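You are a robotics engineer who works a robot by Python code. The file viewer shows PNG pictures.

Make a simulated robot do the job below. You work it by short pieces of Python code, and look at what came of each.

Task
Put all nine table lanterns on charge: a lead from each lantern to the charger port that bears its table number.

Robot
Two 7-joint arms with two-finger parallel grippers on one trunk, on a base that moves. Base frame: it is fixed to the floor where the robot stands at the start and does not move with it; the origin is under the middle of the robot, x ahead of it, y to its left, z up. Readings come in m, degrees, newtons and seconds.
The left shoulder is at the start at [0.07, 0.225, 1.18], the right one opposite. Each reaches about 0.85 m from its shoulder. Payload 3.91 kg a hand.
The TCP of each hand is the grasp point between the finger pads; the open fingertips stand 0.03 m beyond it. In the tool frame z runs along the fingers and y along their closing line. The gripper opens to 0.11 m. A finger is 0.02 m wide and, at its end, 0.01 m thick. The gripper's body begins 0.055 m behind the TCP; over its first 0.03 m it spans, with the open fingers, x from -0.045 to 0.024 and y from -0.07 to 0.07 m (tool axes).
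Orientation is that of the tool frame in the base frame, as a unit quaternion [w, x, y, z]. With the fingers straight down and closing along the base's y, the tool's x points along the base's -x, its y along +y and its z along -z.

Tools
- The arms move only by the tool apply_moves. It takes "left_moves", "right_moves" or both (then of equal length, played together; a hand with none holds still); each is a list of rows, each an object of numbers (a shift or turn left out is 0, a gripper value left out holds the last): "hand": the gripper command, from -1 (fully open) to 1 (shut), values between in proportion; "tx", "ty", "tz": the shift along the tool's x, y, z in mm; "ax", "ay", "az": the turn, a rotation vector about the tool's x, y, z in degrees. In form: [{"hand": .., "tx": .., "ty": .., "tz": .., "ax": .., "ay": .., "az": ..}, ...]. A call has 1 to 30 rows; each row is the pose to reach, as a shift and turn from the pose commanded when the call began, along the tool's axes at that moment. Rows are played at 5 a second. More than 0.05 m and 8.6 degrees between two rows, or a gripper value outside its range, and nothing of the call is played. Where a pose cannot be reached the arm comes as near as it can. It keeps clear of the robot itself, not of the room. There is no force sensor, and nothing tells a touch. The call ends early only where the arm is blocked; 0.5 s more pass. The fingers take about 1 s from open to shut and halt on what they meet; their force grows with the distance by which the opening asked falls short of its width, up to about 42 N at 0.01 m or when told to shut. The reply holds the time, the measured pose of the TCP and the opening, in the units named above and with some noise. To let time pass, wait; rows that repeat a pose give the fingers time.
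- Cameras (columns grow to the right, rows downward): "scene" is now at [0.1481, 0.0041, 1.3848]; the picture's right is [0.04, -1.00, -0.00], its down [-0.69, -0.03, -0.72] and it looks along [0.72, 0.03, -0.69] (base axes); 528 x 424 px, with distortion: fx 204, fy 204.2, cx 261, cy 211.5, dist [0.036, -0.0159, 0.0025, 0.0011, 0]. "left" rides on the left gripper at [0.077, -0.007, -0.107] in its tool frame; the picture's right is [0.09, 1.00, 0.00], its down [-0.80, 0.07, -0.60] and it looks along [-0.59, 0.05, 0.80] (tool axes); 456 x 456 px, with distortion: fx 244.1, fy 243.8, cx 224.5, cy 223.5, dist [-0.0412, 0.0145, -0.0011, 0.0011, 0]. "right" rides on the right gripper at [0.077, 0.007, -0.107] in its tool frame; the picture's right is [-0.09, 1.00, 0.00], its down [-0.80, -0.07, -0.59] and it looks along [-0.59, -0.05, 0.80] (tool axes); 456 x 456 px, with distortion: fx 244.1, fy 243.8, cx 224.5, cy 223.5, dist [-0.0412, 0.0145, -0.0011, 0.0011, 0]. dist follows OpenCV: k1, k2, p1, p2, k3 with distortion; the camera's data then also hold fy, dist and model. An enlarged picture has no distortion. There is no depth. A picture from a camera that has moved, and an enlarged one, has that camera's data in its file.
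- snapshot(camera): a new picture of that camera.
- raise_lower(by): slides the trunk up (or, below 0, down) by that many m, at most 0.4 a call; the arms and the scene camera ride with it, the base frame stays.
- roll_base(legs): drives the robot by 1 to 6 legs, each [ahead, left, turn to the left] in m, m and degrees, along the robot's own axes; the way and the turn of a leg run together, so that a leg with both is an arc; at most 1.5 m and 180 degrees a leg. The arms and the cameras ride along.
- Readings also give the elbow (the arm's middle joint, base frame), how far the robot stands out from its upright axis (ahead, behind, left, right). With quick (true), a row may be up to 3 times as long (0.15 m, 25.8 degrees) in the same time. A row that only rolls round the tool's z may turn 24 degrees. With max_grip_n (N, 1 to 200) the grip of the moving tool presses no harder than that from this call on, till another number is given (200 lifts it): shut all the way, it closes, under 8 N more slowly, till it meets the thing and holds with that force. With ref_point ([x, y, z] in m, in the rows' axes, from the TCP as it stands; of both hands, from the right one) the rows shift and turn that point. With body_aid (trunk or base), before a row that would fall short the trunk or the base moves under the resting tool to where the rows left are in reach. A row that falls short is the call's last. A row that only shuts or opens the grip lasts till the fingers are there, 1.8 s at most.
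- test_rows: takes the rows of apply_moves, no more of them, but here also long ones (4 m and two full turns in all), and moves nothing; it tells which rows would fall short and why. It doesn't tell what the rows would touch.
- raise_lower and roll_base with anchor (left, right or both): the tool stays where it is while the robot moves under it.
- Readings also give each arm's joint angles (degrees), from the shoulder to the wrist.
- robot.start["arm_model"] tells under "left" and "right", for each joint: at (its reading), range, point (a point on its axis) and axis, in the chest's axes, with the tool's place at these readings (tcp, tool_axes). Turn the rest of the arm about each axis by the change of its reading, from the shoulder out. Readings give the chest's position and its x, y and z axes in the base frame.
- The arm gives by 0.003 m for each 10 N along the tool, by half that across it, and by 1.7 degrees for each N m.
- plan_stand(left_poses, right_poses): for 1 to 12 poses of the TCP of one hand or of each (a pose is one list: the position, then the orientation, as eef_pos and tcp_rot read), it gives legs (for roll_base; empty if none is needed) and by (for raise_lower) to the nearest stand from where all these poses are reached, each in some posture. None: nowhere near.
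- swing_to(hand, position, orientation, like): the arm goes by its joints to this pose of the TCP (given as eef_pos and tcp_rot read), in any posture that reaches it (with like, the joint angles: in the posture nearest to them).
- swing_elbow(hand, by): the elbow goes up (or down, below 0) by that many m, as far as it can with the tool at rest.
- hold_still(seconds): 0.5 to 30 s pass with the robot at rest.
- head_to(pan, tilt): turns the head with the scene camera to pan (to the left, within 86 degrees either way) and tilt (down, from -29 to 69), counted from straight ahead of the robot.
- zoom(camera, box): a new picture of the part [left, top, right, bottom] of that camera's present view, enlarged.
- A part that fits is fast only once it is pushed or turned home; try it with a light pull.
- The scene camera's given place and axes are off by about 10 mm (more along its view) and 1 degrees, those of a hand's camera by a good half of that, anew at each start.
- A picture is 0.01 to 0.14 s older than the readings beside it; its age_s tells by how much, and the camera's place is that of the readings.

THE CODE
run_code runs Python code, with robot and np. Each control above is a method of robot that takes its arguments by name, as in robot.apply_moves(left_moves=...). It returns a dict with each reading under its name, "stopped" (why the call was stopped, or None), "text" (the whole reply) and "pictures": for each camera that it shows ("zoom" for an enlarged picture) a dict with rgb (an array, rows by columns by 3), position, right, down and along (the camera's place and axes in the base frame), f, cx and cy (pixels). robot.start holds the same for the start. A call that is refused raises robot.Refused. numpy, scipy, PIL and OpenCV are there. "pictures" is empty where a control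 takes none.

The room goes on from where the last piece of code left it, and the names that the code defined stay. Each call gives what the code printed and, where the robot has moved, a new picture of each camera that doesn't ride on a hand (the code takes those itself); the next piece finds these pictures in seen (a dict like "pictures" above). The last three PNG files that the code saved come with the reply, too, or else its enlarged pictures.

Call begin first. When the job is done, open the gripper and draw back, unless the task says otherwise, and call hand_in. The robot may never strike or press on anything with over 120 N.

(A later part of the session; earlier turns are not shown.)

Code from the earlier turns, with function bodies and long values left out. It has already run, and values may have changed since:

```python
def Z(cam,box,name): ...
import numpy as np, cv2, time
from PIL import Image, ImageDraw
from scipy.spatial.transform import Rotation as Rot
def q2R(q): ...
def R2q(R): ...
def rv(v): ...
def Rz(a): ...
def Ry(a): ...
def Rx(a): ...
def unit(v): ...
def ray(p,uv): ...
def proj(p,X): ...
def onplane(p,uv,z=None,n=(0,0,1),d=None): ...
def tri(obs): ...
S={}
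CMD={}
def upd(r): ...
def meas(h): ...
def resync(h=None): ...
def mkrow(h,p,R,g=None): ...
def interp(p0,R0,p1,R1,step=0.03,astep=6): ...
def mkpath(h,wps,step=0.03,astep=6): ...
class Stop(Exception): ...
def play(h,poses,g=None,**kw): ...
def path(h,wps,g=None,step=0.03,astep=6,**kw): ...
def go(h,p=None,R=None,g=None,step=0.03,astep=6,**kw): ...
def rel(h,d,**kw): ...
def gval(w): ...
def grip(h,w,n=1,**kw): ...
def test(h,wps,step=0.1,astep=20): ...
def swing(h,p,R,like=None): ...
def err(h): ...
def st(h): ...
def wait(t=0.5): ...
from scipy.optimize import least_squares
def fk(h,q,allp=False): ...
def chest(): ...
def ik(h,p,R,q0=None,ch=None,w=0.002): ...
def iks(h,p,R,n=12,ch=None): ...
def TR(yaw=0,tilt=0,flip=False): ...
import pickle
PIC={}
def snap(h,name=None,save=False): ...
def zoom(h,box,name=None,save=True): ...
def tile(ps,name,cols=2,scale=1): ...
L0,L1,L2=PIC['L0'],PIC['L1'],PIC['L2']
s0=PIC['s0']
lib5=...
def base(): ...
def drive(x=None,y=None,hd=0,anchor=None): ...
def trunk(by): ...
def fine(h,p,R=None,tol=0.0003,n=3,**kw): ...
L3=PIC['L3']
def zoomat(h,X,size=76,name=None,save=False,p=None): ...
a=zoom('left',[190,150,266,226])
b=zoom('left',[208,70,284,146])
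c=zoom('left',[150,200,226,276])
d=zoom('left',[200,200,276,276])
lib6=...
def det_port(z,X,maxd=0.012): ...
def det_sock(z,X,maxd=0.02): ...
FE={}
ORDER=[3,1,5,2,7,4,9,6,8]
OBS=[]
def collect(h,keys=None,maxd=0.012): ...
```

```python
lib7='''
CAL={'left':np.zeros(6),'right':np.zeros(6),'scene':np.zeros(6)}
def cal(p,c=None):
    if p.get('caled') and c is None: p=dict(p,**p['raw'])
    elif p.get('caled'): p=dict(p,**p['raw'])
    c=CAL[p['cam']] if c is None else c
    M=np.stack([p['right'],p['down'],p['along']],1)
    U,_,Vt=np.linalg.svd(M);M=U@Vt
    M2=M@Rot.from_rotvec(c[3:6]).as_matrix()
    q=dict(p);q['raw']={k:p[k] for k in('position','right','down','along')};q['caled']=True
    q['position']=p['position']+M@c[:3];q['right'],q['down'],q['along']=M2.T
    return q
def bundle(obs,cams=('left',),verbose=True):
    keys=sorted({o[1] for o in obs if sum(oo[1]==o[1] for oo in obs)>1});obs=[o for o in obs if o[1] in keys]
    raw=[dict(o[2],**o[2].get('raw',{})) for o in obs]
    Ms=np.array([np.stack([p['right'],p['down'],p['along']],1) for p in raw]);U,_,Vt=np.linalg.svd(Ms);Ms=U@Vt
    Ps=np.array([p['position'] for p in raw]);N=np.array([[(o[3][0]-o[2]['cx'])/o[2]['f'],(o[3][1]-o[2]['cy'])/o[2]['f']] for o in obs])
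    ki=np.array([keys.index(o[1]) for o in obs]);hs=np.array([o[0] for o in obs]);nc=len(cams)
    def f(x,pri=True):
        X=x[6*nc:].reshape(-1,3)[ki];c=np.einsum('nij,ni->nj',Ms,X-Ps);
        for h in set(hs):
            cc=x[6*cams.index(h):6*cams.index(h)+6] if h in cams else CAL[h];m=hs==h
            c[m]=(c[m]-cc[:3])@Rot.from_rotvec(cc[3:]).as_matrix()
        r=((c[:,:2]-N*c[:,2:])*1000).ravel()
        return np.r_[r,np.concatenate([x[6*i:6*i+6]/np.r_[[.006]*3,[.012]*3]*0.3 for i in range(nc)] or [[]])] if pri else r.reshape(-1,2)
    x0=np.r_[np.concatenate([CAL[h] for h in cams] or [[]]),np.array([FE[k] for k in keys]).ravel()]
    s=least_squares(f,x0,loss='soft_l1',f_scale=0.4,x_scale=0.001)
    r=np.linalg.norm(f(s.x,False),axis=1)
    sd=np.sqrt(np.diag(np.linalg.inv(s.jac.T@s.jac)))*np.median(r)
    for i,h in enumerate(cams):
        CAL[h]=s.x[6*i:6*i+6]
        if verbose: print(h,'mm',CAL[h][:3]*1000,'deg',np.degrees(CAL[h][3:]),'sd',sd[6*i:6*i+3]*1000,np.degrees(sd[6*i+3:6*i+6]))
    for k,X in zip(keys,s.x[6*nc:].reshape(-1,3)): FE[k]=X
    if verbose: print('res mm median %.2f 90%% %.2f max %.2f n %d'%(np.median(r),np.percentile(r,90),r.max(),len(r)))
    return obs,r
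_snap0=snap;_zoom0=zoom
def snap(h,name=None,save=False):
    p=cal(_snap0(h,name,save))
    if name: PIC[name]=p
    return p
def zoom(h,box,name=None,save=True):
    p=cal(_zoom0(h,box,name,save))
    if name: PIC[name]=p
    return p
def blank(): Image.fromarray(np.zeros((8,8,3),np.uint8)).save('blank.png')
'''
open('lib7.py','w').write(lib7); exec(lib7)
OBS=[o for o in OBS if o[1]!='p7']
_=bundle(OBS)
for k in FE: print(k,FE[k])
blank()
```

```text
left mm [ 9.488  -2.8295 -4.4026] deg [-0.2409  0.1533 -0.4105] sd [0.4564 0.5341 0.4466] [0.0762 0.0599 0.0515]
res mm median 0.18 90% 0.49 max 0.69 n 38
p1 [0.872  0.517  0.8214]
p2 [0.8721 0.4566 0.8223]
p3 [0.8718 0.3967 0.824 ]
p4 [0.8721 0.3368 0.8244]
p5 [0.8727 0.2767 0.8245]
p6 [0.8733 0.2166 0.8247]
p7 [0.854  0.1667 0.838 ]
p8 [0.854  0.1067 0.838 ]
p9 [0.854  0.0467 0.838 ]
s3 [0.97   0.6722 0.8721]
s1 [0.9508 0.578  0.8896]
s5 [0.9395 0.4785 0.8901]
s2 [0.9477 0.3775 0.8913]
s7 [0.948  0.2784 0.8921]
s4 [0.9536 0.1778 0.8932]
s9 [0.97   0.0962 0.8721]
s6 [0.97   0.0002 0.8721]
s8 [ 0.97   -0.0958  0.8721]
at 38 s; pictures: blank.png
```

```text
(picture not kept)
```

```python
for n in (7,8,9): FE['p%d'%n]=FE['p6']+np.array([0,-0.06*(n-6),0])
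FE['s3']=np.array([0.95,0.678,0.89])
for i,n in enumerate((9,6,8)): FE['s%d'%n]=np.array([0.95,0.078-0.1*i,0.893])
st('left')
def view(h,pos,yaw,tilt,roll,q0=None):
    R=TR(yaw,tilt,True)@Rz(roll)
    q,e,mg=ik(h,pos,R,q0 if q0 is not None else [80,70,-85,105,-50,-20,-50])
    if e>0.002: print('no ik',pos);return
    swing(h,pos,R,q)
    print(np.round(S[h+'_joint angles']),collect(h))
for v in [((0.72,0.1,1.0),0,60,0),((0.76,0.02,1.0),-10,65,20),((0.72,0.2,0.98),-25,70,-20),((0.72,0.35,1.0),-10,60,50),((0.72,0.45,1.0),0,60,-50),((0.72,0.62,1.0),5,65,0),((0.76,0.7,0.98),-30,65,0),((0.76,0.5,0.93),0,80,0),((0.78,0.4,1.02),0,35,0)]:
    view('left',*v)
_=bundle(OBS)
for k in FE: print(k,FE[k])
blank()
```

```text
left pos [0.7409, 0.2496, 1.0196] open 0.1099 q [24.9, 26.4, -38.5, 125.7, 10.6, -86.1, -144.9] elbow [0.3986, 0.4928, 0.9425] err [ 0.9 -0.4 -0.4] [-0.15 -0.18  0.05] t 38.1
[ 51.  16. -66. 112. -28. -94. -85.] ['p4', 'p5', 'p6', 'p7', 'p8', 's7', 's4', 's9', 's6', 's8']
[ 70.   8. -80.  96. -38. -77. -85.] ['p6', 'p7', 'p8', 'p9', 's7', 's4', 's9', 's6', 's8']
[ 43.  54. -69. 128.   4. -47. -97.] ['p5', 'p6', 'p7', 'p8', 'p9', 's7', 's4', 's9', 's6', 's8']
[  58.   77.  -68.  133.  -29.  -44. -126.] ['p1', 'p2', 'p3', 'p4', 'p5', 'p6', 'p7', 's1', 's5', 's2', 's7']
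[ 34.  90. -46. 132. -24. -39. -24.] ['p1', 'p2', 'p3', 'p4', 'p5', 'p6', 's5', 's2', 's7']
[ 33. 108. -60. 118.   2. -18. -80.] ['p1', 'p2', 'p3', 'p4', 's3', 's1', 's5', 's2']
[  31.   90.  -48.   75.  -13.   42. -107.] ['p1', 'p2', 'p3', 'p4', 'p5', 'p7', 's3', 's1', 's5', 's2', 's7', 's4']
[  19.   79.  -59.  113.   34.  -24. -113.] ['p1', 'p2', 'p5', 'p6', 's3', 's1', 's5', 's2', 's7']
[ 107.   58. -100.  108.  -68.  -16.  -43.] ['p4', 'p6', 's1', 's5', 's2', 's7', 's4']
left mm [ 6.371  -3.8983 -2.2991] deg [-0.2987  0.0626  0.1195] sd [0.6751 0.8482 0.6442] [0.12   0.0873 0.052 ]
res mm median 0.69 90% 1.51 max 10.76 n 124
p1 [0.8734 0.5193 0.8223]
p2 [0.8731 0.4594 0.8224]
p3 [0.8731 0.3998 0.8224]
p4 [0.8734 0.3398 0.8223]
p5 [0.8732 0.2798 0.8226]
p6 [0.8735 0.2195 0.8226]
p7 [0.8736 0.1597 0.8217]
p8 [0.875  0.0998 0.8195]
p9 [0.8757 0.0392 0.8193]
s3 [0.9548 0.6787 0.8892]
s1 [0.9523 0.5787 0.8897]
s5 [0.9403 0.4801 0.8899]
s2 [0.9484 0.3794 0.89  ]
s7 [0.9483 0.2806 0.89  ]
s4 [0.9541 0.1798 0.8896]
s9 [0.9563 0.0796 0.8885]
s6 [ 0.9561 -0.021   0.8875]
s8 [ 0.9564 -0.1219  0.887 ]
at 59 s; pictures: scene, blank.png
```

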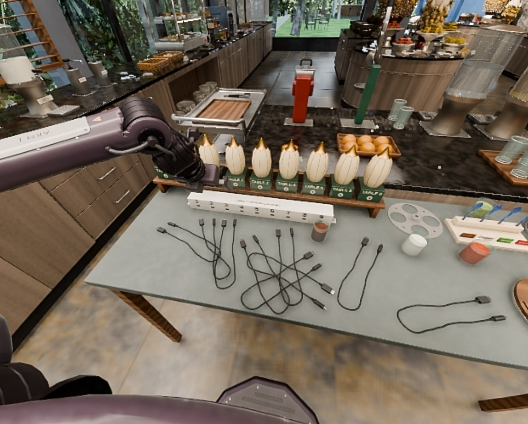

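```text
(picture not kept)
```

```python
obs,r=bundle(OBS,verbose=False)
from collections import OrderedDict
V=OrderedDict()
for o,rr in zip(obs,r):
    z=cal(o[2]);X=FE[o[1]];d=(X-z['position'])@z['along']
    V.setdefault(tuple(np.round(z['tcp'][0],3)),[]).append((o[1],((o[3]-proj(z,X))*d/z['f']*1000).round(1),z['age_s'],z['position']))
for k,v in V.items():
    print([float(x) for x in k],' '.join('%s(%.1f,%.1f)'%(a,*b) for a,b,_,_ in v), 'drift',np.ptp([x[3] for x in v],axis=0)*1000)
blank()
```

```text
[0.721, 0.418, 0.998] p1(-0.3,0.8) p2(-0.1,0.6) p3(0.2,0.5) p4(0.1,0.6) s5(-0.3,0.5) s2(-0.0,0.4) s7(0.0,0.4) s4(0.4,0.2) drift [0. 0. 0.]
[0.72, 0.519, 1.001] p1(-0.2,-0.4) p2(-0.2,-0.6) p3(0.0,-0.7) s1(-0.5,-0.4) s5(-0.3,-0.7) s2(-0.1,-0.6) s7(-0.1,-0.6) drift [0. 0. 0.]
[0.739, 0.599, 0.979] p1(-0.6,-0.1) s1(-0.8,-0.4) s5(-0.6,-0.4) s2(-0.4,0.1) drift [0. 0. 0.]
[0.781, 0.419, 0.949] p2(-0.2,0.1) p3(-0.2,-0.0) p4(-0.4,0.1) s5(-0.3,0.3) s2(-0.4,0.3) s7(-0.6,0.3) drift [0. 0. 0.]
[0.722, 0.298, 0.969] p3(-0.4,-0.3) p4(-0.6,-0.2) p5(-0.5,-0.0) p6(-0.8,0.1) s2(-0.3,-0.3) s7(-0.3,-0.2) s4(-0.1,-0.3) drift [0. 0. 0.]
[0.741, 0.25, 1.02] p4(0.0,-0.8) p5(0.2,-0.9) p6(-0.1,-0.8) s2(0.1,-1.1) s7(0.1,-1.2) s4(0.3,-1.4) s9(1.0,-0.5) drift [0. 0. 0.]
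[0.72, 0.099, 1.0] p4(-0.2,-0.1) p5(0.1,0.0) p6(-0.3,0.4) p7(-0.4,-0.0) p8(-0.1,0.0) s7(0.2,-0.1) s4(0.0,-0.0) s9(-0.2,0.9) s6(0.0,0.1) s8(-0.0,0.1) drift [0. 0. 0.]
[0.76, 0.019, 1.0] p6(0.3,-0.6) p7(0.1,-1.1) p8(-0.1,-1.0) p9(-0.2,-0.6) s7(0.0,-1.1) s4(0.1,-1.2) s9(-0.2,-0.6) s6(-0.3,-1.7) s8(-0.3,-2.1) drift [0. 0. 0.]
[0.72, 0.201, 0.981] p5(-1.3,0.9) p6(-0.8,1.1) p7(-1.2,0.8) p8(0.1,0.6) p9(0.0,1.1) s7(-1.0,0.6) s4(-0.9,0.7) s9(-0.3,1.5) s6(-0.0,0.7) s8(0.0,0.6) drift [0. 0. 0.]
[0.721, 0.352, 1.0] p1(0.8,0.8) p2(0.7,0.4) p3(0.9,0.0) p4(0.9,0.1) p5(0.8,0.2) p6(0.6,0.6) p7(0.4,-0.1) s1(1.2,1.3) s5(0.5,0.6) s2(0.7,0.2) s7(0.6,0.2) drift [0. 0. 0.]
[0.72, 0.45, 1.001] p1(1.2,0.1) p2(1.2,-0.0) p3(1.2,0.1) p4(1.1,0.3) p5(0.8,0.2) p6(0.5,0.3) s5(1.2,0.3) s2(1.1,0.4) s7(1.1,0.4) drift [0. 0. 0.]
[0.721, 0.62, 0.999] p1(-1.1,1.3) p2(-1.0,1.1) p3(-0.9,1.1) p4(-0.9,1.3) s3(-1.8,1.3) s1(-1.3,1.3) s5(-1.2,1.1) s2(-1.2,1.2) drift [0. 0. 0.]
[0.759, 0.7, 0.979] p1(0.1,-0.7) p2(-0.1,-0.7) p3(-0.1,-0.7) p4(-0.0,-0.4) p5(-0.6,-0.1) p7(0.0,-0.3) s3(0.1,-0.9) s1(0.3,-0.8) s5(0.1,-0.8) s2(0.1,-0.4) s7(-0.1,-0.1) s4(0.1,-0.1) drift [0. 0. 0.]
[0.759, 0.501, 0.93] p1(1.0,-0.2) p2(1.0,-0.3) p5(0.5,-0.3) p6(0.1,-0.2) s3(0.2,-0.1) s1(0.8,-0.0) s5(0.9,-0.1) s2(0.7,-0.1) s7(0.5,-0.1) drift [0. 0. 0.]
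[0.78, 0.401, 1.02] p4(3.8,-6.4) p6(9.7,-4.6) s1(0.2,0.1) s5(0.3,-0.2) s2(0.3,-0.0) s7(-0.1,0.3) s4(-0.4,0.5) drift [0. 0. 0.]
at 59 s; pictures: blank.png
```

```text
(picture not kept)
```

```python
OBS=[o for o,rr in zip(obs,r) if rr<3]
_=bundle(OBS)
def topshots(h,poss,R=None):
    out=[]
    for pos in poss:
        go(h,pos,R)
        for box in ([0,10,170,180],[130,10,330,210],[286,10,456,180],[125,100,300,275]):
            out.append(zoom(h,box,save=False))
    return out
def gmask(z):
    # pixels of a hand-camera zoom that show the open gripper
    H,W=z['rgb'].shape[:2];u,v=np.meshgrid(np.arange(W),np.arange(H))
    U=(u-z['cx'])/z['f']*244.1+224.5;Vv=(v-z['cy'])/z['f']*243.8+223.5
    m=np.zeros((460,460),np.uint8)
    if z['cam']=='left': poly=[(0,250),(105,172),(132,172),(134,215),(104,262),(306,275),(290,225),(294,187),(322,187),(400,280),(459,340),(459,459),(0,459)]
    else: poly=[(0,350),(30,280),(115,188),(140,188),(146,225),(120,272),(318,260),(296,210),(298,175),(325,175),(400,255),(459,340),(459,459),(0,459)]
    cv2.fillPoly(m,[np.array(poly)],1)
    return m[np.clip(Vv,0,459).astype(int),np.clip(U,0,459).astype(int)]>0
def ortho(ps,x0,x1,y0,y1,res,z,grid=0.05,mask=True):
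    H=int(round((x1-x0)/res));W=int(round((y1-y0)/res))
    X=x1-np.arange(H)[:,None]*res+np.zeros(W);Y=y1-np.arange(W)[None,:]*res+np.zeros((H,1))
    P=np.stack([X,Y,np.full_like(X,z)],-1);out=np.zeros((H,W,3),np.uint8);best=np.full((H,W),-9.)
    for p in ps:
        p=cal(p);D=P-p['position'];d=D@p['along'];u=(D@p['right'])/d*p['f']+p['cx'];v=(D@p['down'])/d*p['f']+p['cy']
        h,w=p['rgb'].shape[:2];ok=(d>0)&(u>1)&(u<w-2)&(v>1)&(v<h-2)
        if mask and p['cam']!='scene': ok&=~gmask(p)[np.clip(v,0,h-1).astype(int),np.clip(u,0,w-1).astype(int)]
        sc=np.where(ok,-D[...,2]/np.linalg.norm(D,axis=-1),-9);m=sc>best+1e-3
        im=cv2.remap(p['rgb'],u.astype(np.float32),v.astype(np.float32),cv2.INTER_CUBIC)
        if ok.any(): im=np.clip(im*(140/np.median(im[ok].mean(1))),0,255).astype(np.uint8)
        out[m]=im[m];best[m]=sc[m]
    if grid:
        for x in np.arange(np.ceil(x0/grid),x1/grid)*grid:
            r=int(round((x1-x)/res));cv2.line(out,(0,r),(8,r),(255,255,0),1);cv2.putText(out,'%.2f'%x,(9,r+4),0,0.35,(255,255,0),1)
        for y in np.arange(np.ceil(y0/grid),y1/grid)*grid:
            c=int(round((y1-y)/res));cv2.line(out,(c,H-8),(c,H),(255,255,0),1);cv2.putText(out,'%.2f'%y,(c-12,H-10),0,0.35,(255,255,0),1)
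    return out
R40=TR(0,42,True)
q,e,mg=ik('left',(0.68,0.62,1.0),R40,[80,70,-85,105,-50,-20,-50]);swing('left',(0.68,0.62,1.0),R40,q)
TS=topshots('left',[(0.68,0.62,1.0),(0.68,0.45,1.0),(0.68,0.28,1.0),(0.68,0.12,1.02)])
st('left')
Image.fromarray(ortho(TS,0.52,0.9,-0.2,0.75,0.0007,0.803)).save('a.png')
```

```text
left mm [ 6.3183 -3.8842 -2.6859] deg [-0.3188  0.0779  0.1115] sd [0.6573 0.8545 0.6134] [0.1183 0.0837 0.0533]
res mm median 0.70 90% 1.40 max 2.11 n 122
left pos [0.681, 0.1212, 1.0191] open 0.1099 q [125.2, 3.6, -111.6, 112.7, -72.1, -14.9, 18.0] elbow [0.5197, 0.3731, 1.3532] err [ 1.   1.2 -0.9] [ 0.11 -0.09  0.04] t 66.7
at 67 s; pictures: scene, a.png
```

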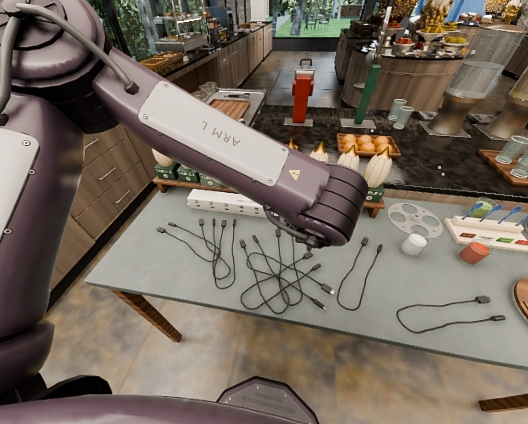

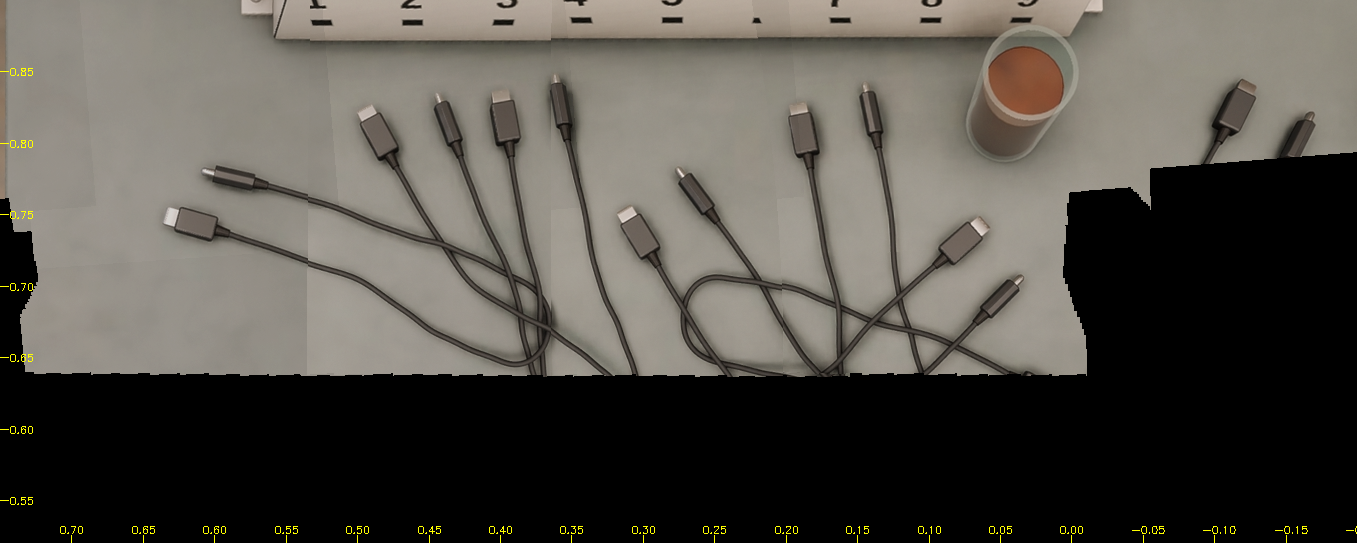

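```python
def park(h):
    b=base();s=1 if h=='left' else -1
    p=np.array([b[0]+0.38,b[1]+s*0.52,1.1]);R=TR(0,35,True)
    q,e,mg=ik(h,p,R,[43,123,-38,115,-56,20,-73]);swing(h,p,R,q)
park('left')
print(collect('scene',maxd=0.03))
for v in [((0.72,-0.1,1.0),0,60,0),((0.74,0.0,0.98),20,65,0),((0.72,0.1,1.0),15,70,20),((0.72,0.0,1.0),10,60,-50),((0.72,-0.05,1.0),0,60,45),((0.76,-0.2,0.98),40,65,0),((0.74,-0.1,0.94),20,80,0),((0.78,0.0,1.02),0,40,0),((0.72,0.18,1.0),-10,60,0),((0.74,0.05,0.97),45,65,0)]:
    view('right',*v)
obs,r=bundle(OBS,('left','right','scene'))
OBS=[o for o,rr in zip(obs,r) if rr<3.5]
obs,r=bundle(OBS,('left','right','scene'))
for k in FE: print(k,FE[k])
blank()
```

```text
['p5', 'p6', 'p7', 'p8', 's3', 's1', 's5', 's2', 's7', 's4', 's9', 's6', 's8']
[ 33.  76. -40. 134. -36. -51. -72.] ['p6', 'p7', 'p8', 'p9', 's4', 's9', 's6', 's8']
[ 43.  68. -60. 128. -13. -40. -99.] ['p3', 'p4', 'p5', 'p6', 'p7', 'p8', 'p9', 's2', 's7', 's4', 's9', 's6', 's8']
[ 52.  49. -80. 128.  17. -63. -99.] ['p4', 'p5', 'p6', 'p7', 'p8', 's3', 's1', 's5', 's2', 's7', 's4', 's9', 's6']
[  66.   65.  -74.  132.  -38.  -53. -116.] ['p6', 'p7', 'p8', 'p9', 's9', 's6', 's8']
[ 48.  66. -52. 133. -48. -60. -18.] ['p6', 'p7', 'p9', 's9', 's6', 's8']
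[  32.   88.  -49.  103.  -14.   22. -107.] ['p8', 'p9', 's5', 's2', 's7', 's4', 's9', 's6', 's8']
[  23.   78.  -62.  119.   26.  -13. -116.] ['p4', 'p5', 'p6', 'p7', 'p8', 'p9', 's2', 's7', 's4', 's9', 's6', 's8']
[ 110.   42. -105.  109.  -67.  -23.  -25.] ['p8', 'p9', 's4', 's9', 's6', 's8']
[  53.   15.  -69.  110.  -20. -102.  -85.] ['p2', 'p3', 'p4', 'p5', 'p6', 'p7', 'p8', 'p9', 's2', 's7', 's4', 's9', 's6', 's8']
[  48.   64.  -63.  119.  -20.  -13. -107.] ['p2', 'p3', 'p4', 'p5', 'p6', 'p7', 'p8', 's1', 's5', 's2', 's7', 's4', 's9', 's6']
left mm [ 6.4176 -3.4829 -2.6189] deg [-0.2674  0.1005  0.0947] sd [0.666  0.8885 0.5725] [0.1295 0.086  0.0551]
right mm [ 5.3046 -2.7288 -8.6005] deg [ 0.0045 -0.2699 -0.3584] sd [0.8276 0.8146 0.578 ] [0.1041 0.105  0.0737]
scene mm [ 4.7107  4.8503 -6.9876] deg [-0.4131 -0.8333 -0.1726] sd [ 3.8749 14.9359  2.008 ] [1.0759 0.2725 0.1531]
res mm median 0.81 90% 1.49 max 9.87 n 237
left mm [ 6.4069 -3.4967 -2.676 ] deg [-0.2699  0.1019  0.0933] sd [0.6606 0.8823 0.5705] [0.1285 0.0853 0.0547]
right mm [ 5.1414 -2.7697 -8.768 ] deg [-0.0056 -0.2511 -0.3487] sd [0.8388 0.8186 0.5808] [0.1037 0.1065 0.0743]
scene mm [ 4.5555  4.5394 -7.11  ] deg [-0.4345 -0.823  -0.17  ] sd [ 3.8589 14.665   1.9782] [1.0562 0.2712 0.1513]
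res mm median 0.80 90% 1.42 max 2.20 n 235
p1 [0.873  0.5192 0.8224]
p2 [0.8726 0.4593 0.8225]
p3 [0.8729 0.3995 0.8224]
p4 [0.8731 0.3395 0.8222]
p5 [0.8732 0.2793 0.8225]
p6 [0.8733 0.2192 0.8225]
p7 [0.8735 0.1593 0.8222]
p8 [0.8736 0.0993 0.8218]
p9 [0.8738 0.0394 0.822 ]
s3 [0.9527 0.6791 0.89  ]
s1 [0.9513 0.5789 0.8902]
s5 [0.9396 0.4801 0.8901]
s2 [0.9481 0.3792 0.8902]
s7 [0.948  0.2803 0.8902]
s4 [0.9539 0.1796 0.8901]
s9 [0.9542 0.0795 0.8902]
s6 [ 0.9544 -0.0204  0.8901]
s8 [ 0.9546 -0.1205  0.89  ]
at 95 s; pictures: scene, blank.png
```

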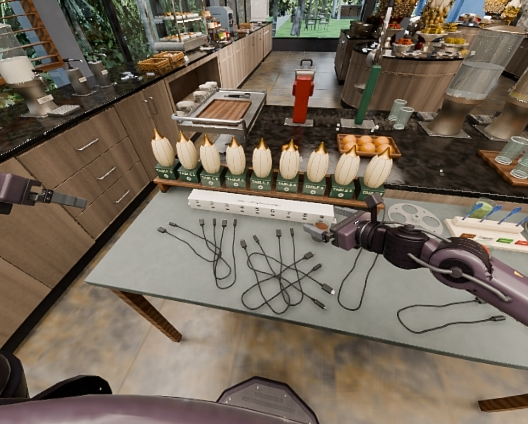

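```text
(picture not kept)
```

```python
park('right')
def sceneshots(x0=0.52,x1=0.97,y0=-0.2,y1=0.74,z=0.8,size=100):
    p=snap('scene');out=[]
    xs=np.linspace(x0,x1,12);ys=np.linspace(y0,y1,24)
    uv=proj(p,[(x,y,z) for x in xs for y in ys]);sy=size*424/528
    l0,t0=np.maximum(uv.min(0)-3,0);
    for l in np.arange(l0,min(uv[:,0].max(),528),size-8):
        for t in np.arange(t0,min(uv[:,1].max(),424),sy-8):
            if not((uv[:,0]>l-8)&(uv[:,0]<l+size+8)&(uv[:,1]>t-8)&(uv[:,1]<t+sy+8)).any(): continue
            l_=min(l,528-size);t_=min(t,424-sy)
            out.append(zoom('scene',[l_,t_,l_+size,t_+sy],save=False))
    return out
SS=sceneshots(y0=-0.45);print(len(SS))
Image.fromarray(ortho(SS,0.5,0.92,-0.45,0.7,0.0008,0.803)).save('a.png')
pickle.dump((FE,CAL),open('cal.pk','wb'))
```

```text
13
at 98 s; pictures: scene, a.png
```

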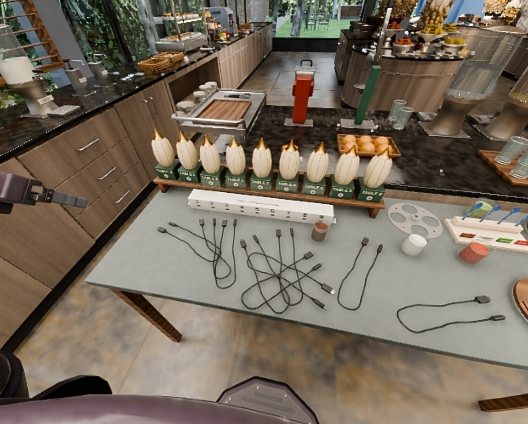

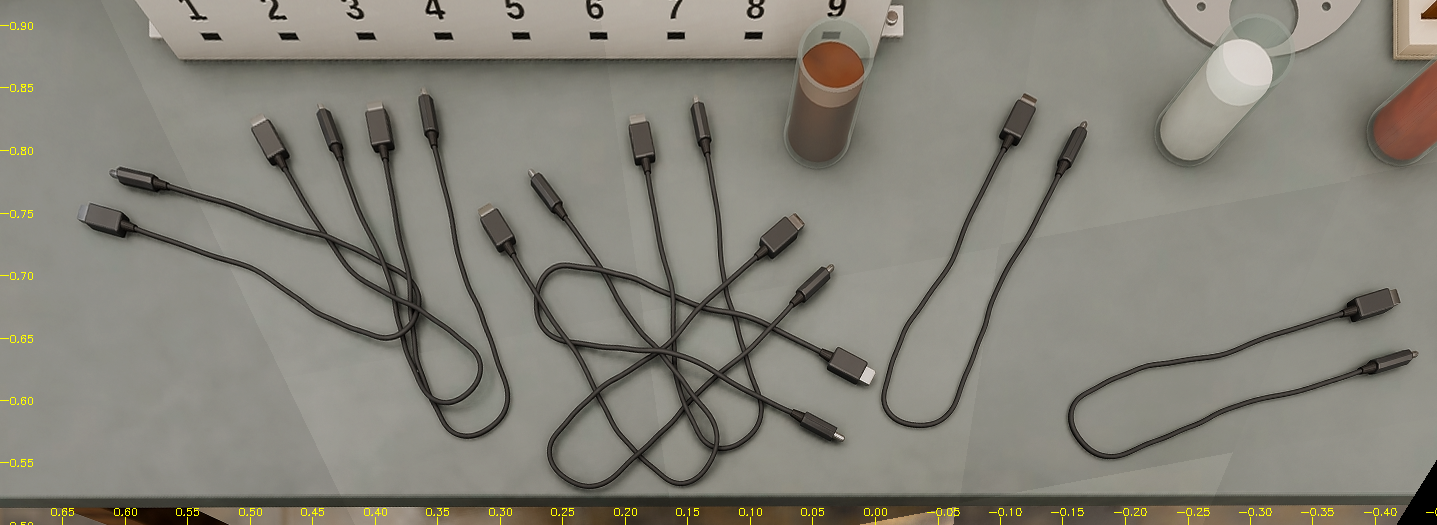

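```python
def sw(h,pos,yaw,tilt,roll=0,q0=None):
    R=TR(yaw,tilt,True)@Rz(roll)
    q,e,mg=ik(h,pos,R,q0 if q0 is not None else [80,70,-85,105,-50,-20,-50])
    if e>0.002: raise Stop('no ik %s %s'%(q,e))
    swing(h,pos,R,q)
sw('right',(0.78,-0.11,0.87),-27,45);st('right')
a=zoomat('right',(0.826,-0.115,0.805),90,'h1');b=zoomat('right',(0.803,-0.158,0.805),90,'h2')
sw('right',(0.84,-0.17,0.90),70,70);st('right')
c=zoomat('right',(0.826,-0.115,0.805),90,'h3');d=zoomat('right',(0.803,-0.158,0.805),90,'h4')
tile([a,b,c,d],'a')
```

```text
right pos [0.7812, -0.1093, 0.87] open 0.1099 q [49.3, 47.4, -58.6, 101.1, -64.5, -67.0, -39.3] elbow [0.4373, -0.2843, 1.0533] err [1.2 0.7 0. ] [-0.1   0.02  0.03] t 102.0
t: 103.8
left_eef_pos: [0.5791, 0.6728, 1.1]
left_tcp_rot: [0.001, 0.954, 0.001, 0.3]
left_opening: 0.1099
left_joint angles: [56.3, 126.5, -47.7, 117.6, -55.4, 20.4, -77.6]
left_elbow: [0.1385, 0.6243, 1.2885]
right_eef_pos: [0.807, -0.1175, 0.832]
right_tcp_rot: [0.02, 0.962, -0.075, 0.261]
right_opening: 0.1098
right_joint angles: [57.2, 49.1, -66.2, 88.3, -58.7, -38.9, -61.3]
right_elbow: [0.4495, -0.2928, 1.078]
trunk travel left (down, up): [-0.68, 0.26]
robot x, y, heading: [0.1986, 0.1511, -0.0]
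stands out: [0.641, 0.265, 0.595, 0.515]
chest position: [0.2018, 0.1488, 1.1849]
chest axes: [[1.0, -0.0001, -0.0025], [0.0001, 1.0, -0.0011], [0.0025, 0.0011, 1.0]]
head pan, tilt: [9.9, 44.9]
stopped (right hand): the arm was blocked; the commanded pose is now the measured one
Traceback (most recent call last):
  File "code19", line 9, in <module>
    sw('right',(0.84,-0.17,0.90),70,70);st('right')
    ~~^^^^^^^^^^^^^^^^^^^^^^^^^^^^^^^^^
  File "code19", line 6, in sw
    swing(h,pos,R,q)
    ~~~~~^^^^^^^^^^^
Stop: stopped (right hand): the arm was blocked; the commanded pose is now the measured one
at 104 s; pictures: scene, 467_zoom.png, 469_zoom.png
```

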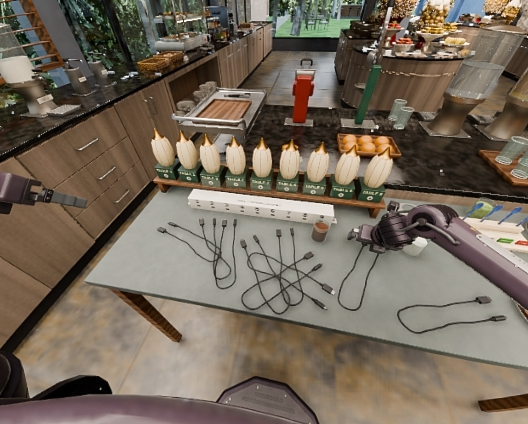

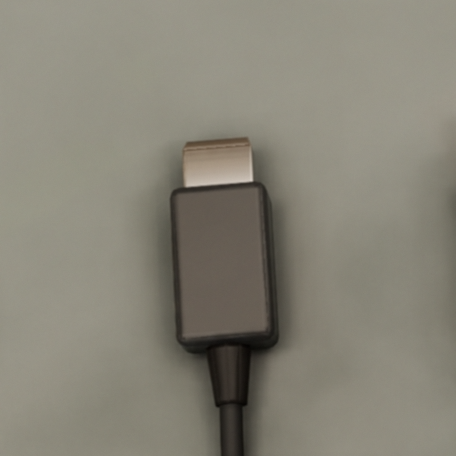

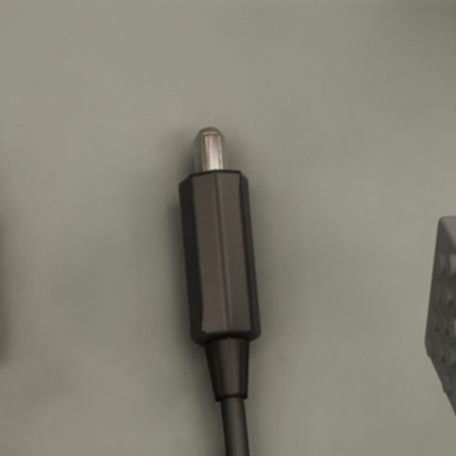

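```python
wait();st('right');resync('right')
rel('right',(0,0,0.04),step=0.015);st('right')
rel('right',(-0.03,0,0.13));st('right')
_swing0=swing
def swing(h,p,R,like=None):
    assert min(p[2],CMD[h][0][2])>=0.995,'swing only from high poses'
    return _swing0(h,p,R,like)
SS2=sceneshots(x0=0.55,x1=0.9,y0=-0.45,y1=0.1)
A=ortho(SS,0.55,0.95,-0.45,0.1,0.001,0.803);B=ortho(SS2,0.55,0.95,-0.45,0.1,0.001,0.803)
tile([A,B],'a')
```

```text
right pos [0.8069, -0.1175, 0.8319] open 0.1098 q [57.1, 49.2, -66.2, 88.5, -58.5, -39.0, -61.5] elbow [0.4495, -0.2928, 1.078] err [-0.1  0.  -0.1] [-0.01 -0.11  0.  ] t 104.3
right pos [0.8068, -0.1176, 0.871] open 0.1099 q [60.1, 50.0, -63.3, 91.1, -66.3, -38.3, -57.1] elbow [0.4533, -0.2969, 1.0893] err [-0.1 -0.1 -0.9] [ 0.07 -0.12  0.14] t 105.5
right pos [0.7768, -0.1189, 1.0025] open 0.1099 q [82.7, 55.3, -72.4, 102.2, -83.1, -26.2, -39.4] elbow [0.4579, -0.3115, 1.1788] err [-0.1 -1.4  0.6] [ 0.21 -0.13  0.06] t 109.1
at 109 s; pictures: scene, a.png
```

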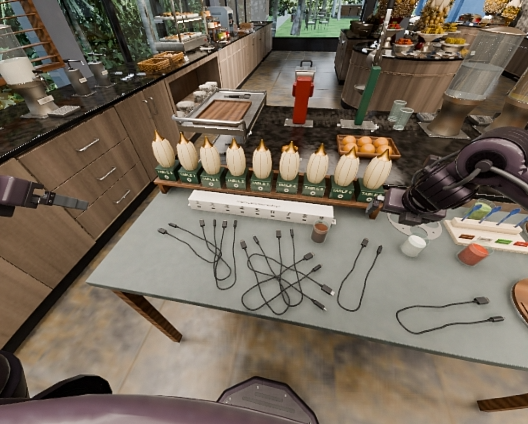

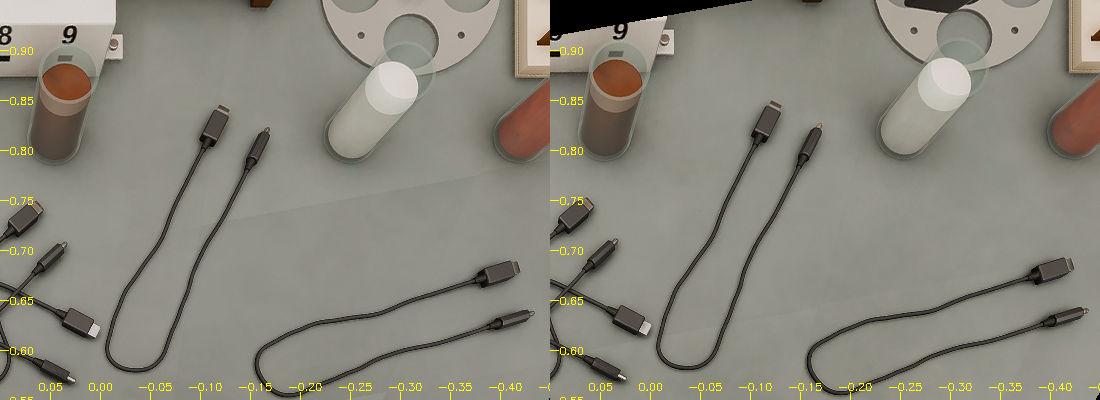

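```python
sw('left',(0.68,0.3,1.02),0,50); grip('left',0.018);st('left')
sw('right',(0.66,0.1,1.02),85,85);st('right')
a=snap('right','f0');b=zoomat('right',meas('left')[0]+np.array([0.01,0,-0.01]),100,'f1')
c=snap('left','f2');d=zoom('left',[160,130,270,240],'f3',False)
def drawtool(p,h,w=None):
    im=p['rgb'].copy();P,R=meas(h);w=S[h+'_opening'] if w is None else w
    for s in(-1,1):
        for y in (w/2,w/2+0.01):
            pts=[P+R@np.array([x,s*y,z]) for x,z in((-.01,-.02),(-.01,.03),(.01,.03),(.01,-.02))]
            cv2.polylines(im,[np.round(proj(p,pts)*16).astype(np.int32)],False,(0,255,0) if y==w/2 else (255,255,0),1,cv2.LINE_AA,4)
    return im
tile([a,drawtool(b,'left'),c,drawtool(d,'left')],'a')
h1,h2=PIC['h1'],PIC['h2']
for nm,uv,z in (('body',[(171,187),(265,181),(275,338),(177,343)],0.809),('blade',[(184,143),(249,137),(253,181),(183,186)],0.807),('boot',[(228,346),(232,405)],0.805)):
    P=onplane(h1,uv,z);print(nm,np.linalg.norm(np.diff(np.r_[P,P[:1]],axis=0),axis=1)*1000)
for nm,uv,z in (('body',[(178,183),(248,178),(262,333),(190,337)],0.806),('pin',[(194,145),(225,143)],0.806),('len',[(209,128),(213,179),(226,340)],0.806)):
    P=onplane(h2,uv,z);print(nm,np.linalg.norm(np.diff(np.r_[P,P[:1]],axis=0),axis=1)*1000)
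```

```text
left pos [0.6805, 0.2993, 1.0207] open 0.0185 q [116.1, 46.4, -112.3, 135.7, -72.4, -39.9, -3.8] elbow [0.4692, 0.5794, 1.283] err [ 0.5 -0.7  0.7] [ 0.05 -0.05 -0.1 ] t 113.8
right pos [0.66, 0.0984, 1.02] open 0.1099 q [53.9, 64.1, -72.6, 112.4, -12.7, 35.6, -119.0] elbow [0.3926, -0.3368, 1.113] err [ 0.  -1.6  0. ] [ 0.12 -0.17 -0.1 ] t 116.0
body [16.2144 27.4187 16.5626 27.3282]
blade [11.4019  7.9927 12.1991  7.7746]
boot [10.2409 10.2409]
body [11.9391 27.1955 12.0264 27.0915]
pin [5.3101 5.3101]
len [ 9.1976 28.2662 37.4639]
at 116 s; pictures: scene, a.png
```

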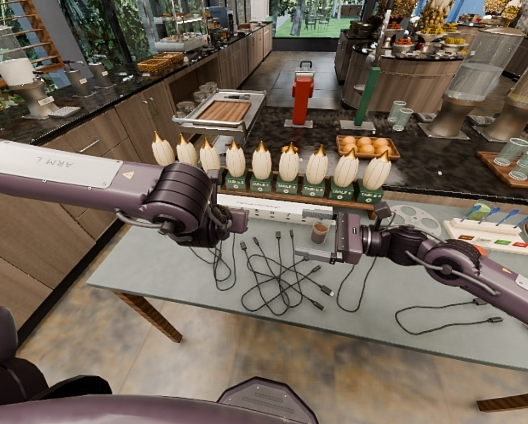

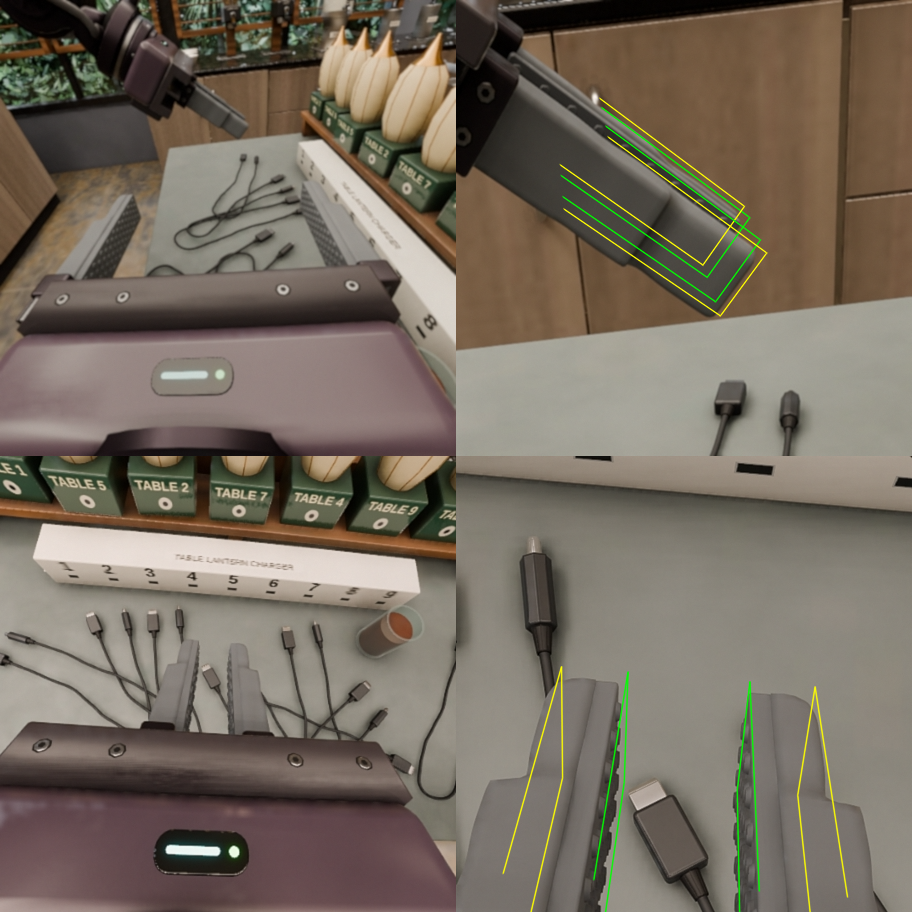

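```python
park('right'); grip('left',0.11)
go('left',(0.64,0.40,0.95),TR(0,48,True));st('left')
a=zoomat('left',(0.69,0.39,0.803),110,'t1');b=zoomat('left',(0.625,0.35,0.803),110,'t2')
print(drive(0.12,-0.05))
go('left',(0.60,0.17,0.95),TR(0,48,True));st('left')
c=zoomat('left',(0.675,0.215,0.803),120,'t3');d=zoomat('left',(0.66,0.12,0.803),120,'t4')
go('left',(0.53,0.17,0.95));st('left')
e=zoomat('left',(0.59,0.2,0.803),120,'t5');f=zoomat('left',(0.60,0.13,0.803),120,'t6')
tile([a,c,d,b,e,f],'a',3)
```

```text
left pos [0.6409, 0.3987, 0.9506] open 0.1099 q [108.5, 84.9, -126.1, 141.5, -37.7, -47.8, -56.8] elbow [0.3136, 0.6725, 1.1981] err [ 0.9 -1.3  0.6] [ 0.06 -0.05  0.15] t 121.7
[ 0.1172 -0.0537  0.2   ]
left pos [0.6007, 0.1704, 0.9488] open 0.1099 q [102.8, 70.5, -118.3, 134.2, -43.5, -48.1, -44.4] elbow [0.3047, 0.4487, 1.2152] err [ 0.7  0.4 -1.2] [-0.05 -0.05  0.1 ] t 124.9
left pos [0.5462, 0.1721, 0.9493] open 0.1099 q [101.5, 78.3, -119.2, 143.9, -43.7, -53.2, -46.2] elbow [0.2708, 0.4617, 1.2037] err [16.2  2.1 -0.7] [ 0.   -0.05 -0.  ] t 126.0
at 126 s; pictures: scene, a.png
```

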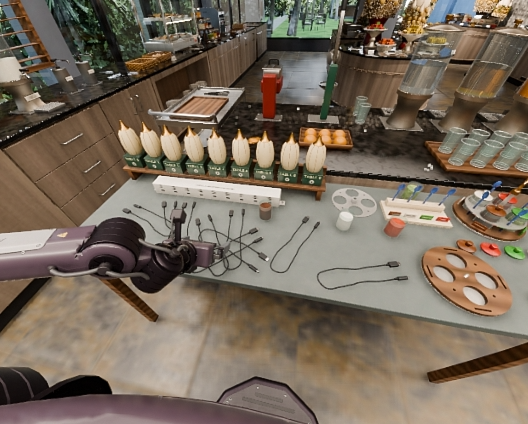

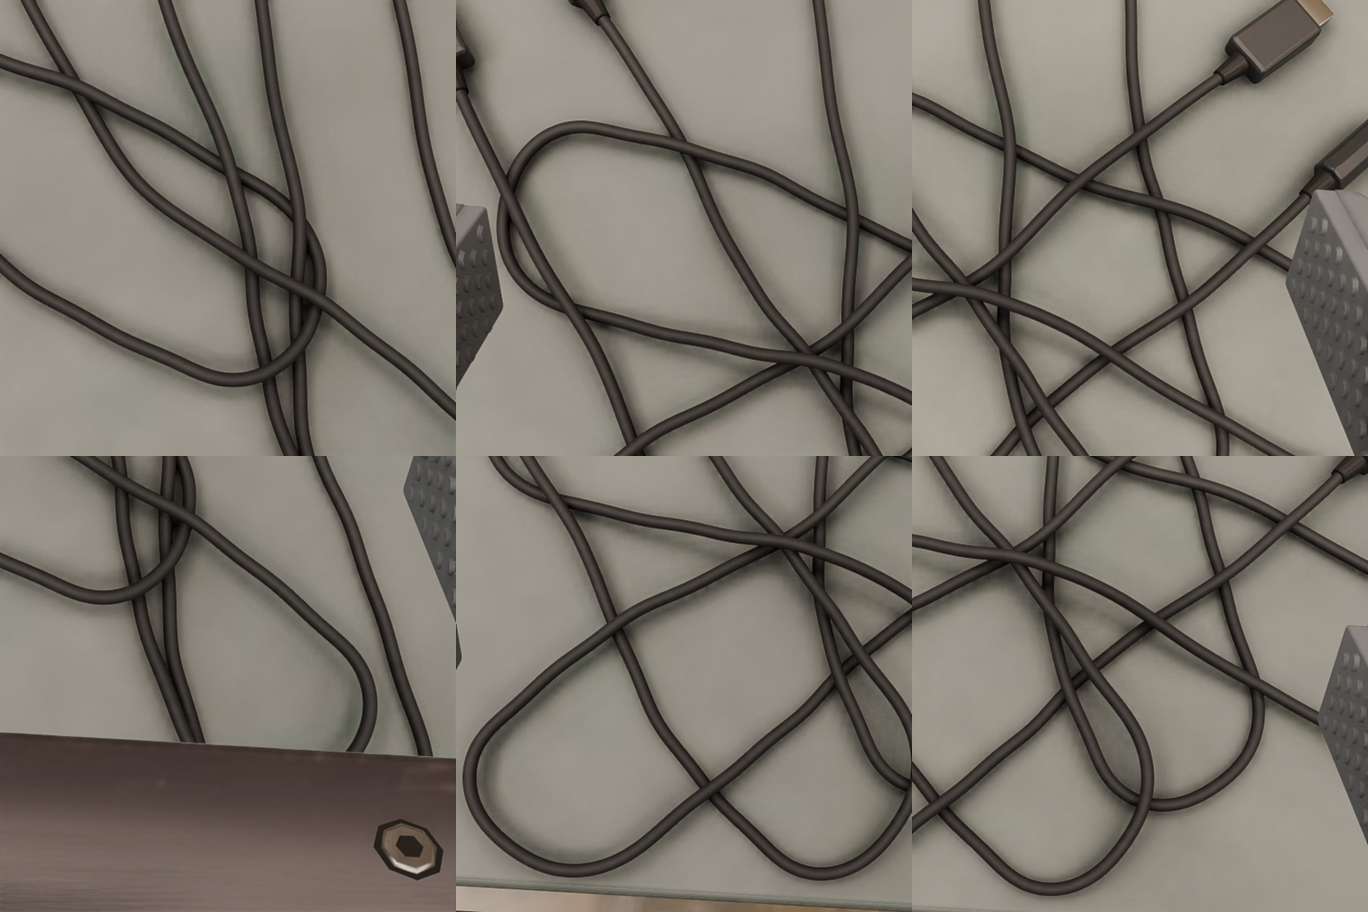

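```python
print(S['text'][-400:]); print(S.keys())
wait();st('left')
resync('left')
go('left',(0.58,0.2,1.05));st('left')
blank()
```

```text
8.0, -77.4]
right_elbow: [0.0585, -0.5312, 1.2949]
left joints allow a turn about the tool's z of: [130.0, -220.0]
trunk travel left (down, up): [-0.691, 0.249]
robot x, y, heading: [0.1173, -0.0537, 0.2]
stands out: [0.456, 0.265, 0.583, 0.588]
chest position: [0.1231, -0.0545, 1.1977]
chest axes: [[1.0, -0.0016, -0.0023], [0.0016, 1.0, 0.0008], [0.0023, -0.0008, 1.0]]
head pan, tilt: [9.9, 44.9]
dict_keys(['stopped', 'text', 't', 'left_eef_pos', 'left_tcp_rot', 'left_opening', 'left_joint angles', 'left_elbow', 'right_eef_pos', 'right_tcp_rot', 'right_opening', 'right_joint angles', 'right_elbow', 'trunk travel left (down, up)', 'robot x, y, heading', 'stands out', 'chest position', 'chest axes', 'head pan, tilt', 'arm_model', "left joints allow a turn about the tool's z of", 'stopped (right hand)', "right joints allow a turn about the tool's z of", 'left hand out of reach, approached as far as the arm can'])
left pos [0.5458, 0.1724, 0.9495] open 0.1099 q [101.5, 78.3, -119.2, 143.9, -43.8, -53.2, -46.2] elbow [0.2708, 0.4617, 1.2037] err [15.8  2.4 -0.5] [-0.05 -0.16  0.1 ] t 126.5
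left pos [0.5818, 0.1995, 1.0512] open 0.1099 q [93.3, 79.8, -80.5, 141.3, -72.4, -31.2, -34.1] elbow [0.2602, 0.4644, 1.2084] err [ 1.8 -0.5  1.2] [ 0.05  0.36 -0.1 ] t 127.8
at 128 s; pictures: scene, blank.png
```

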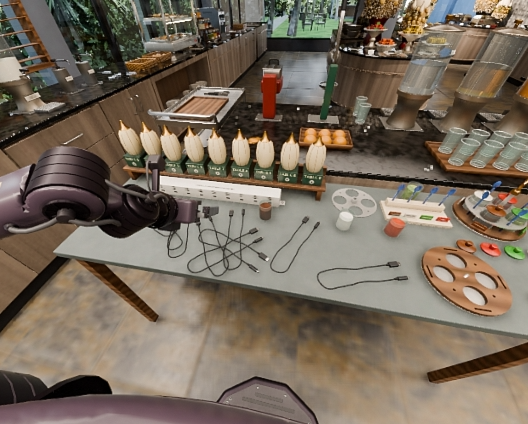

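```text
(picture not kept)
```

```python
lib8='''
def play(h,poses,g=None,check=True,**kw):
    for i in range(0,len(poses),30):
        ch=poses[i:i+30];rows=[mkrow(h,p,R,g) for p,R in ch]
        if check:
            t=robot.test_rows(**{h+'_moves':rows})['text']
            if 'short' in t and 'would fall short' in t: raise Stop('TEST '+t)
        r=upd(robot.apply_moves(**{h+'_moves':rows},**kw))
        if r['stopped'] or 'out of reach' in r['text']:
            print('STOPPED',r['stopped'],r['text'][-250:]); resync(h); raise Stop(r['stopped'] or 'short')
        CMD[h]=ch[-1]
    return r
def drive(x=None,y=None,hd=0,anchor=None):
    b=base();x=b[0] if x is None else x;y=b[1] if y is None else y
    d=Rz(-b[2])@np.array([x-b[0],y-b[1],0])
    kw={} if anchor is None else dict(anchor=anchor)
    r=upd(robot.roll_base(legs=[[float(d[0]),float(d[1]),float(hd-b[2])]],**kw))
    wait(0.5);resync()
    if r['stopped']: print(r['text']); raise Stop(r['stopped'])
    return base()
'''
open('lib8.py','w').write(lib8); exec(lib8)
print(test('left',[((0.6,0.2,1.05),None)]))
park('left');print(drive(0.2,0.17))
sw('right',(0.79,0.04,1.0),10,30,q0=[105,40,-105,100,-65,-10,-30]);st('right')
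go('right',(0.795,0.043,0.94));st('right')
a=snap('right','c0');b=zoomat('right',(0.813,0.046,0.85),150,'c1')
def circ(p,c,r,z,col=(0,255,0),im=None):
    im=p['rgb'].copy() if im is None else im;th=np.linspace(0,2*np.pi,50)
    cv2.polylines(im,[np.round(proj(p,np.stack([c[0]+r*np.cos(th),c[1]+r*np.sin(th),z+0*th],1))*16).astype(np.int32)],True,col,1,cv2.LINE_AA,4);return im
tile([a,circ(b,(0.813,0.046),0.025,0.8,(255,255,0),circ(b,(0.813,0.046),0.025,0.875))],'a')
```

```text
every row is in reach
[ 0.2046  0.1668 -0.3   ]
right pos [0.7902, 0.0408, 1.0007] open 0.1099 q [107.0, 38.6, -104.9, 101.1, -64.6, -11.3, -38.6] elbow [0.51, -0.2273, 1.2626] err [0.2 0.8 0.7] [0.2  0.21 0.28] t 136.9
right pos [0.7947, 0.043, 0.9401] open 0.1099 q [100.3, 37.2, -107.6, 98.6, -58.0, -16.5, -41.3] elbow [0.5204, -0.2222, 1.2352] err [-0.3  0.   0.1] [0.19 0.35 0.27] t 137.8
at 138 s; pictures: scene, a.png
```

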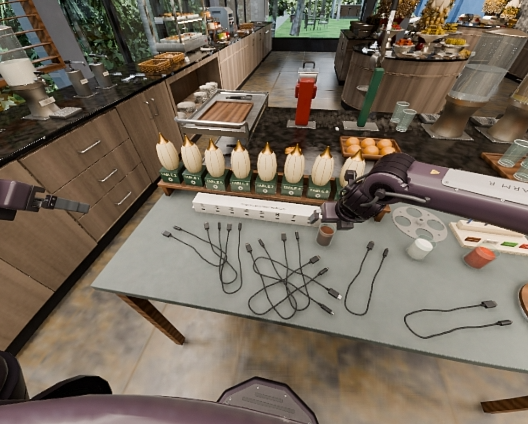

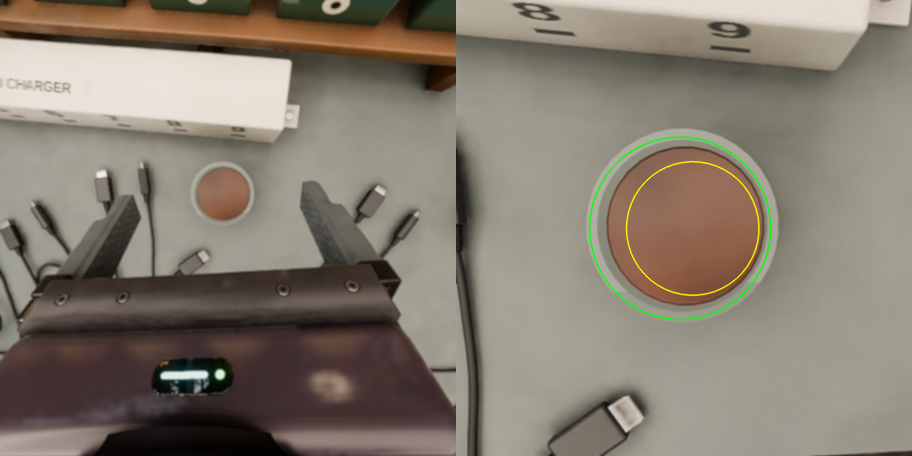

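```python
CUP0=np.array([0.814,0.0455]);RC=TR(10,30,True)
grip('right',0.078)
go('right',(0.809,0.0446,0.91),RC);go('right',(0.809,0.0446,0.863),step=0.015);print(fine('right',(0.809,0.0446,0.863),RC,tol=0.0006))
a=snap('right')
print(grip('right',0,max_grip_n=18));wait();st('right')
CUPG=meas('right')
rel('right',(0,0,0.012),step=0.006);rel('right',(0,0,0.09),step=0.02);st('right')
b=snap('right');tile([a,b],'a')
print(test('right',[((0.78,-0.334,0.965),RC),((0.78,-0.334,0.863),RC)]))
```

```text
[-1.5 -1.7  1.1]
0.0533
right pos [0.8071, 0.0431, 0.8641] open 0.0533 q [93.7, 33.8, -113.2, 91.8, -47.6, -19.2, -45.5] elbow [0.532, -0.2072, 1.1997] err [-0.9  0.   1.5] [0.   0.18 0.27] t 144.6
right pos [0.8091, 0.042, 0.9651] open 0.0533 q [104.6, 36.0, -107.9, 96.6, -59.9, -12.1, -40.7] elbow [0.5218, -0.2188, 1.2474] err [ 1.1 -1.1  0.5] [0.03 0.18 0.16] t 146.9
every row is in reach
at 147 s; pictures: scene, a.png
```

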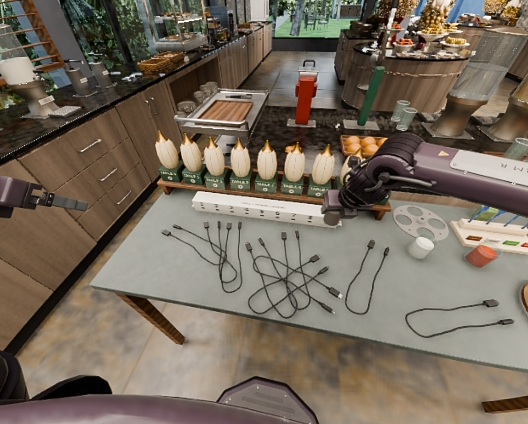

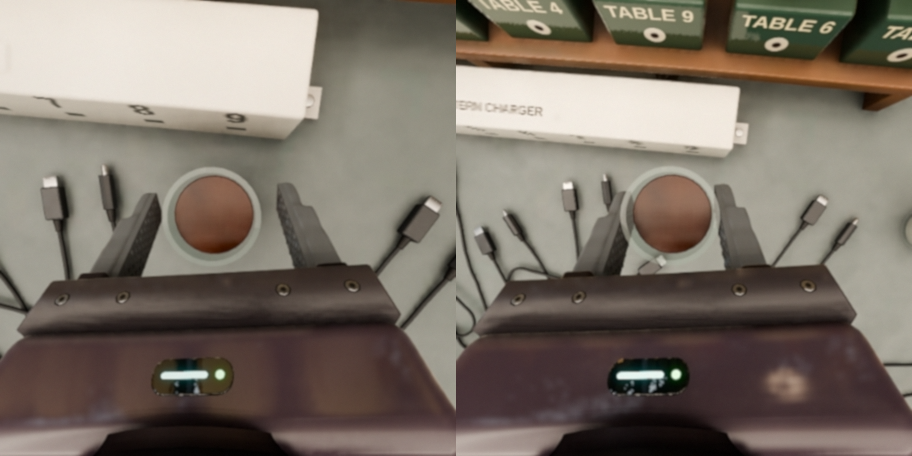

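```python
go('right',(0.77,-0.1,0.975),step=0.025);go('right',(0.775,-0.334,0.975),step=0.025);st('right')
a=snap('right')
go('right',(0.775,-0.334,0.88),step=0.02);st('right')
for z in (0.870,0.866,0.864,0.8625):
    go('right',(0.775,-0.334,z));print(z,S['right_eef_pos'])
b=snap('right');tile([a,b],'a')
```

```text
right pos [0.7759, -0.3358, 0.9755] open 0.0533 q [111.1, 76.7, -113.7, 81.0, -57.6, 8.2, -93.2] elbow [0.3579, -0.3439, 1.2156] err [ 0.9 -1.8  0.5] [0.14 0.19 0.18] t 151.0
right pos [0.7753, -0.3354, 0.8813] open 0.0533 q [97.9, 74.8, -116.2, 78.9, -42.1, 7.9, -92.0] elbow [0.3701, -0.3422, 1.1949] err [ 0.3 -1.4  1.3] [0.14 0.19 0.18] t 153.1
0.87 [0.7738, -0.3342, 0.8713]
0.866 [0.7754, -0.3334, 0.8669]
0.864 [0.7742, -0.3347, 0.8641]
0.8625 [0.7747, -0.3346, 0.8632]
at 155 s; pictures: scene, a.png
```

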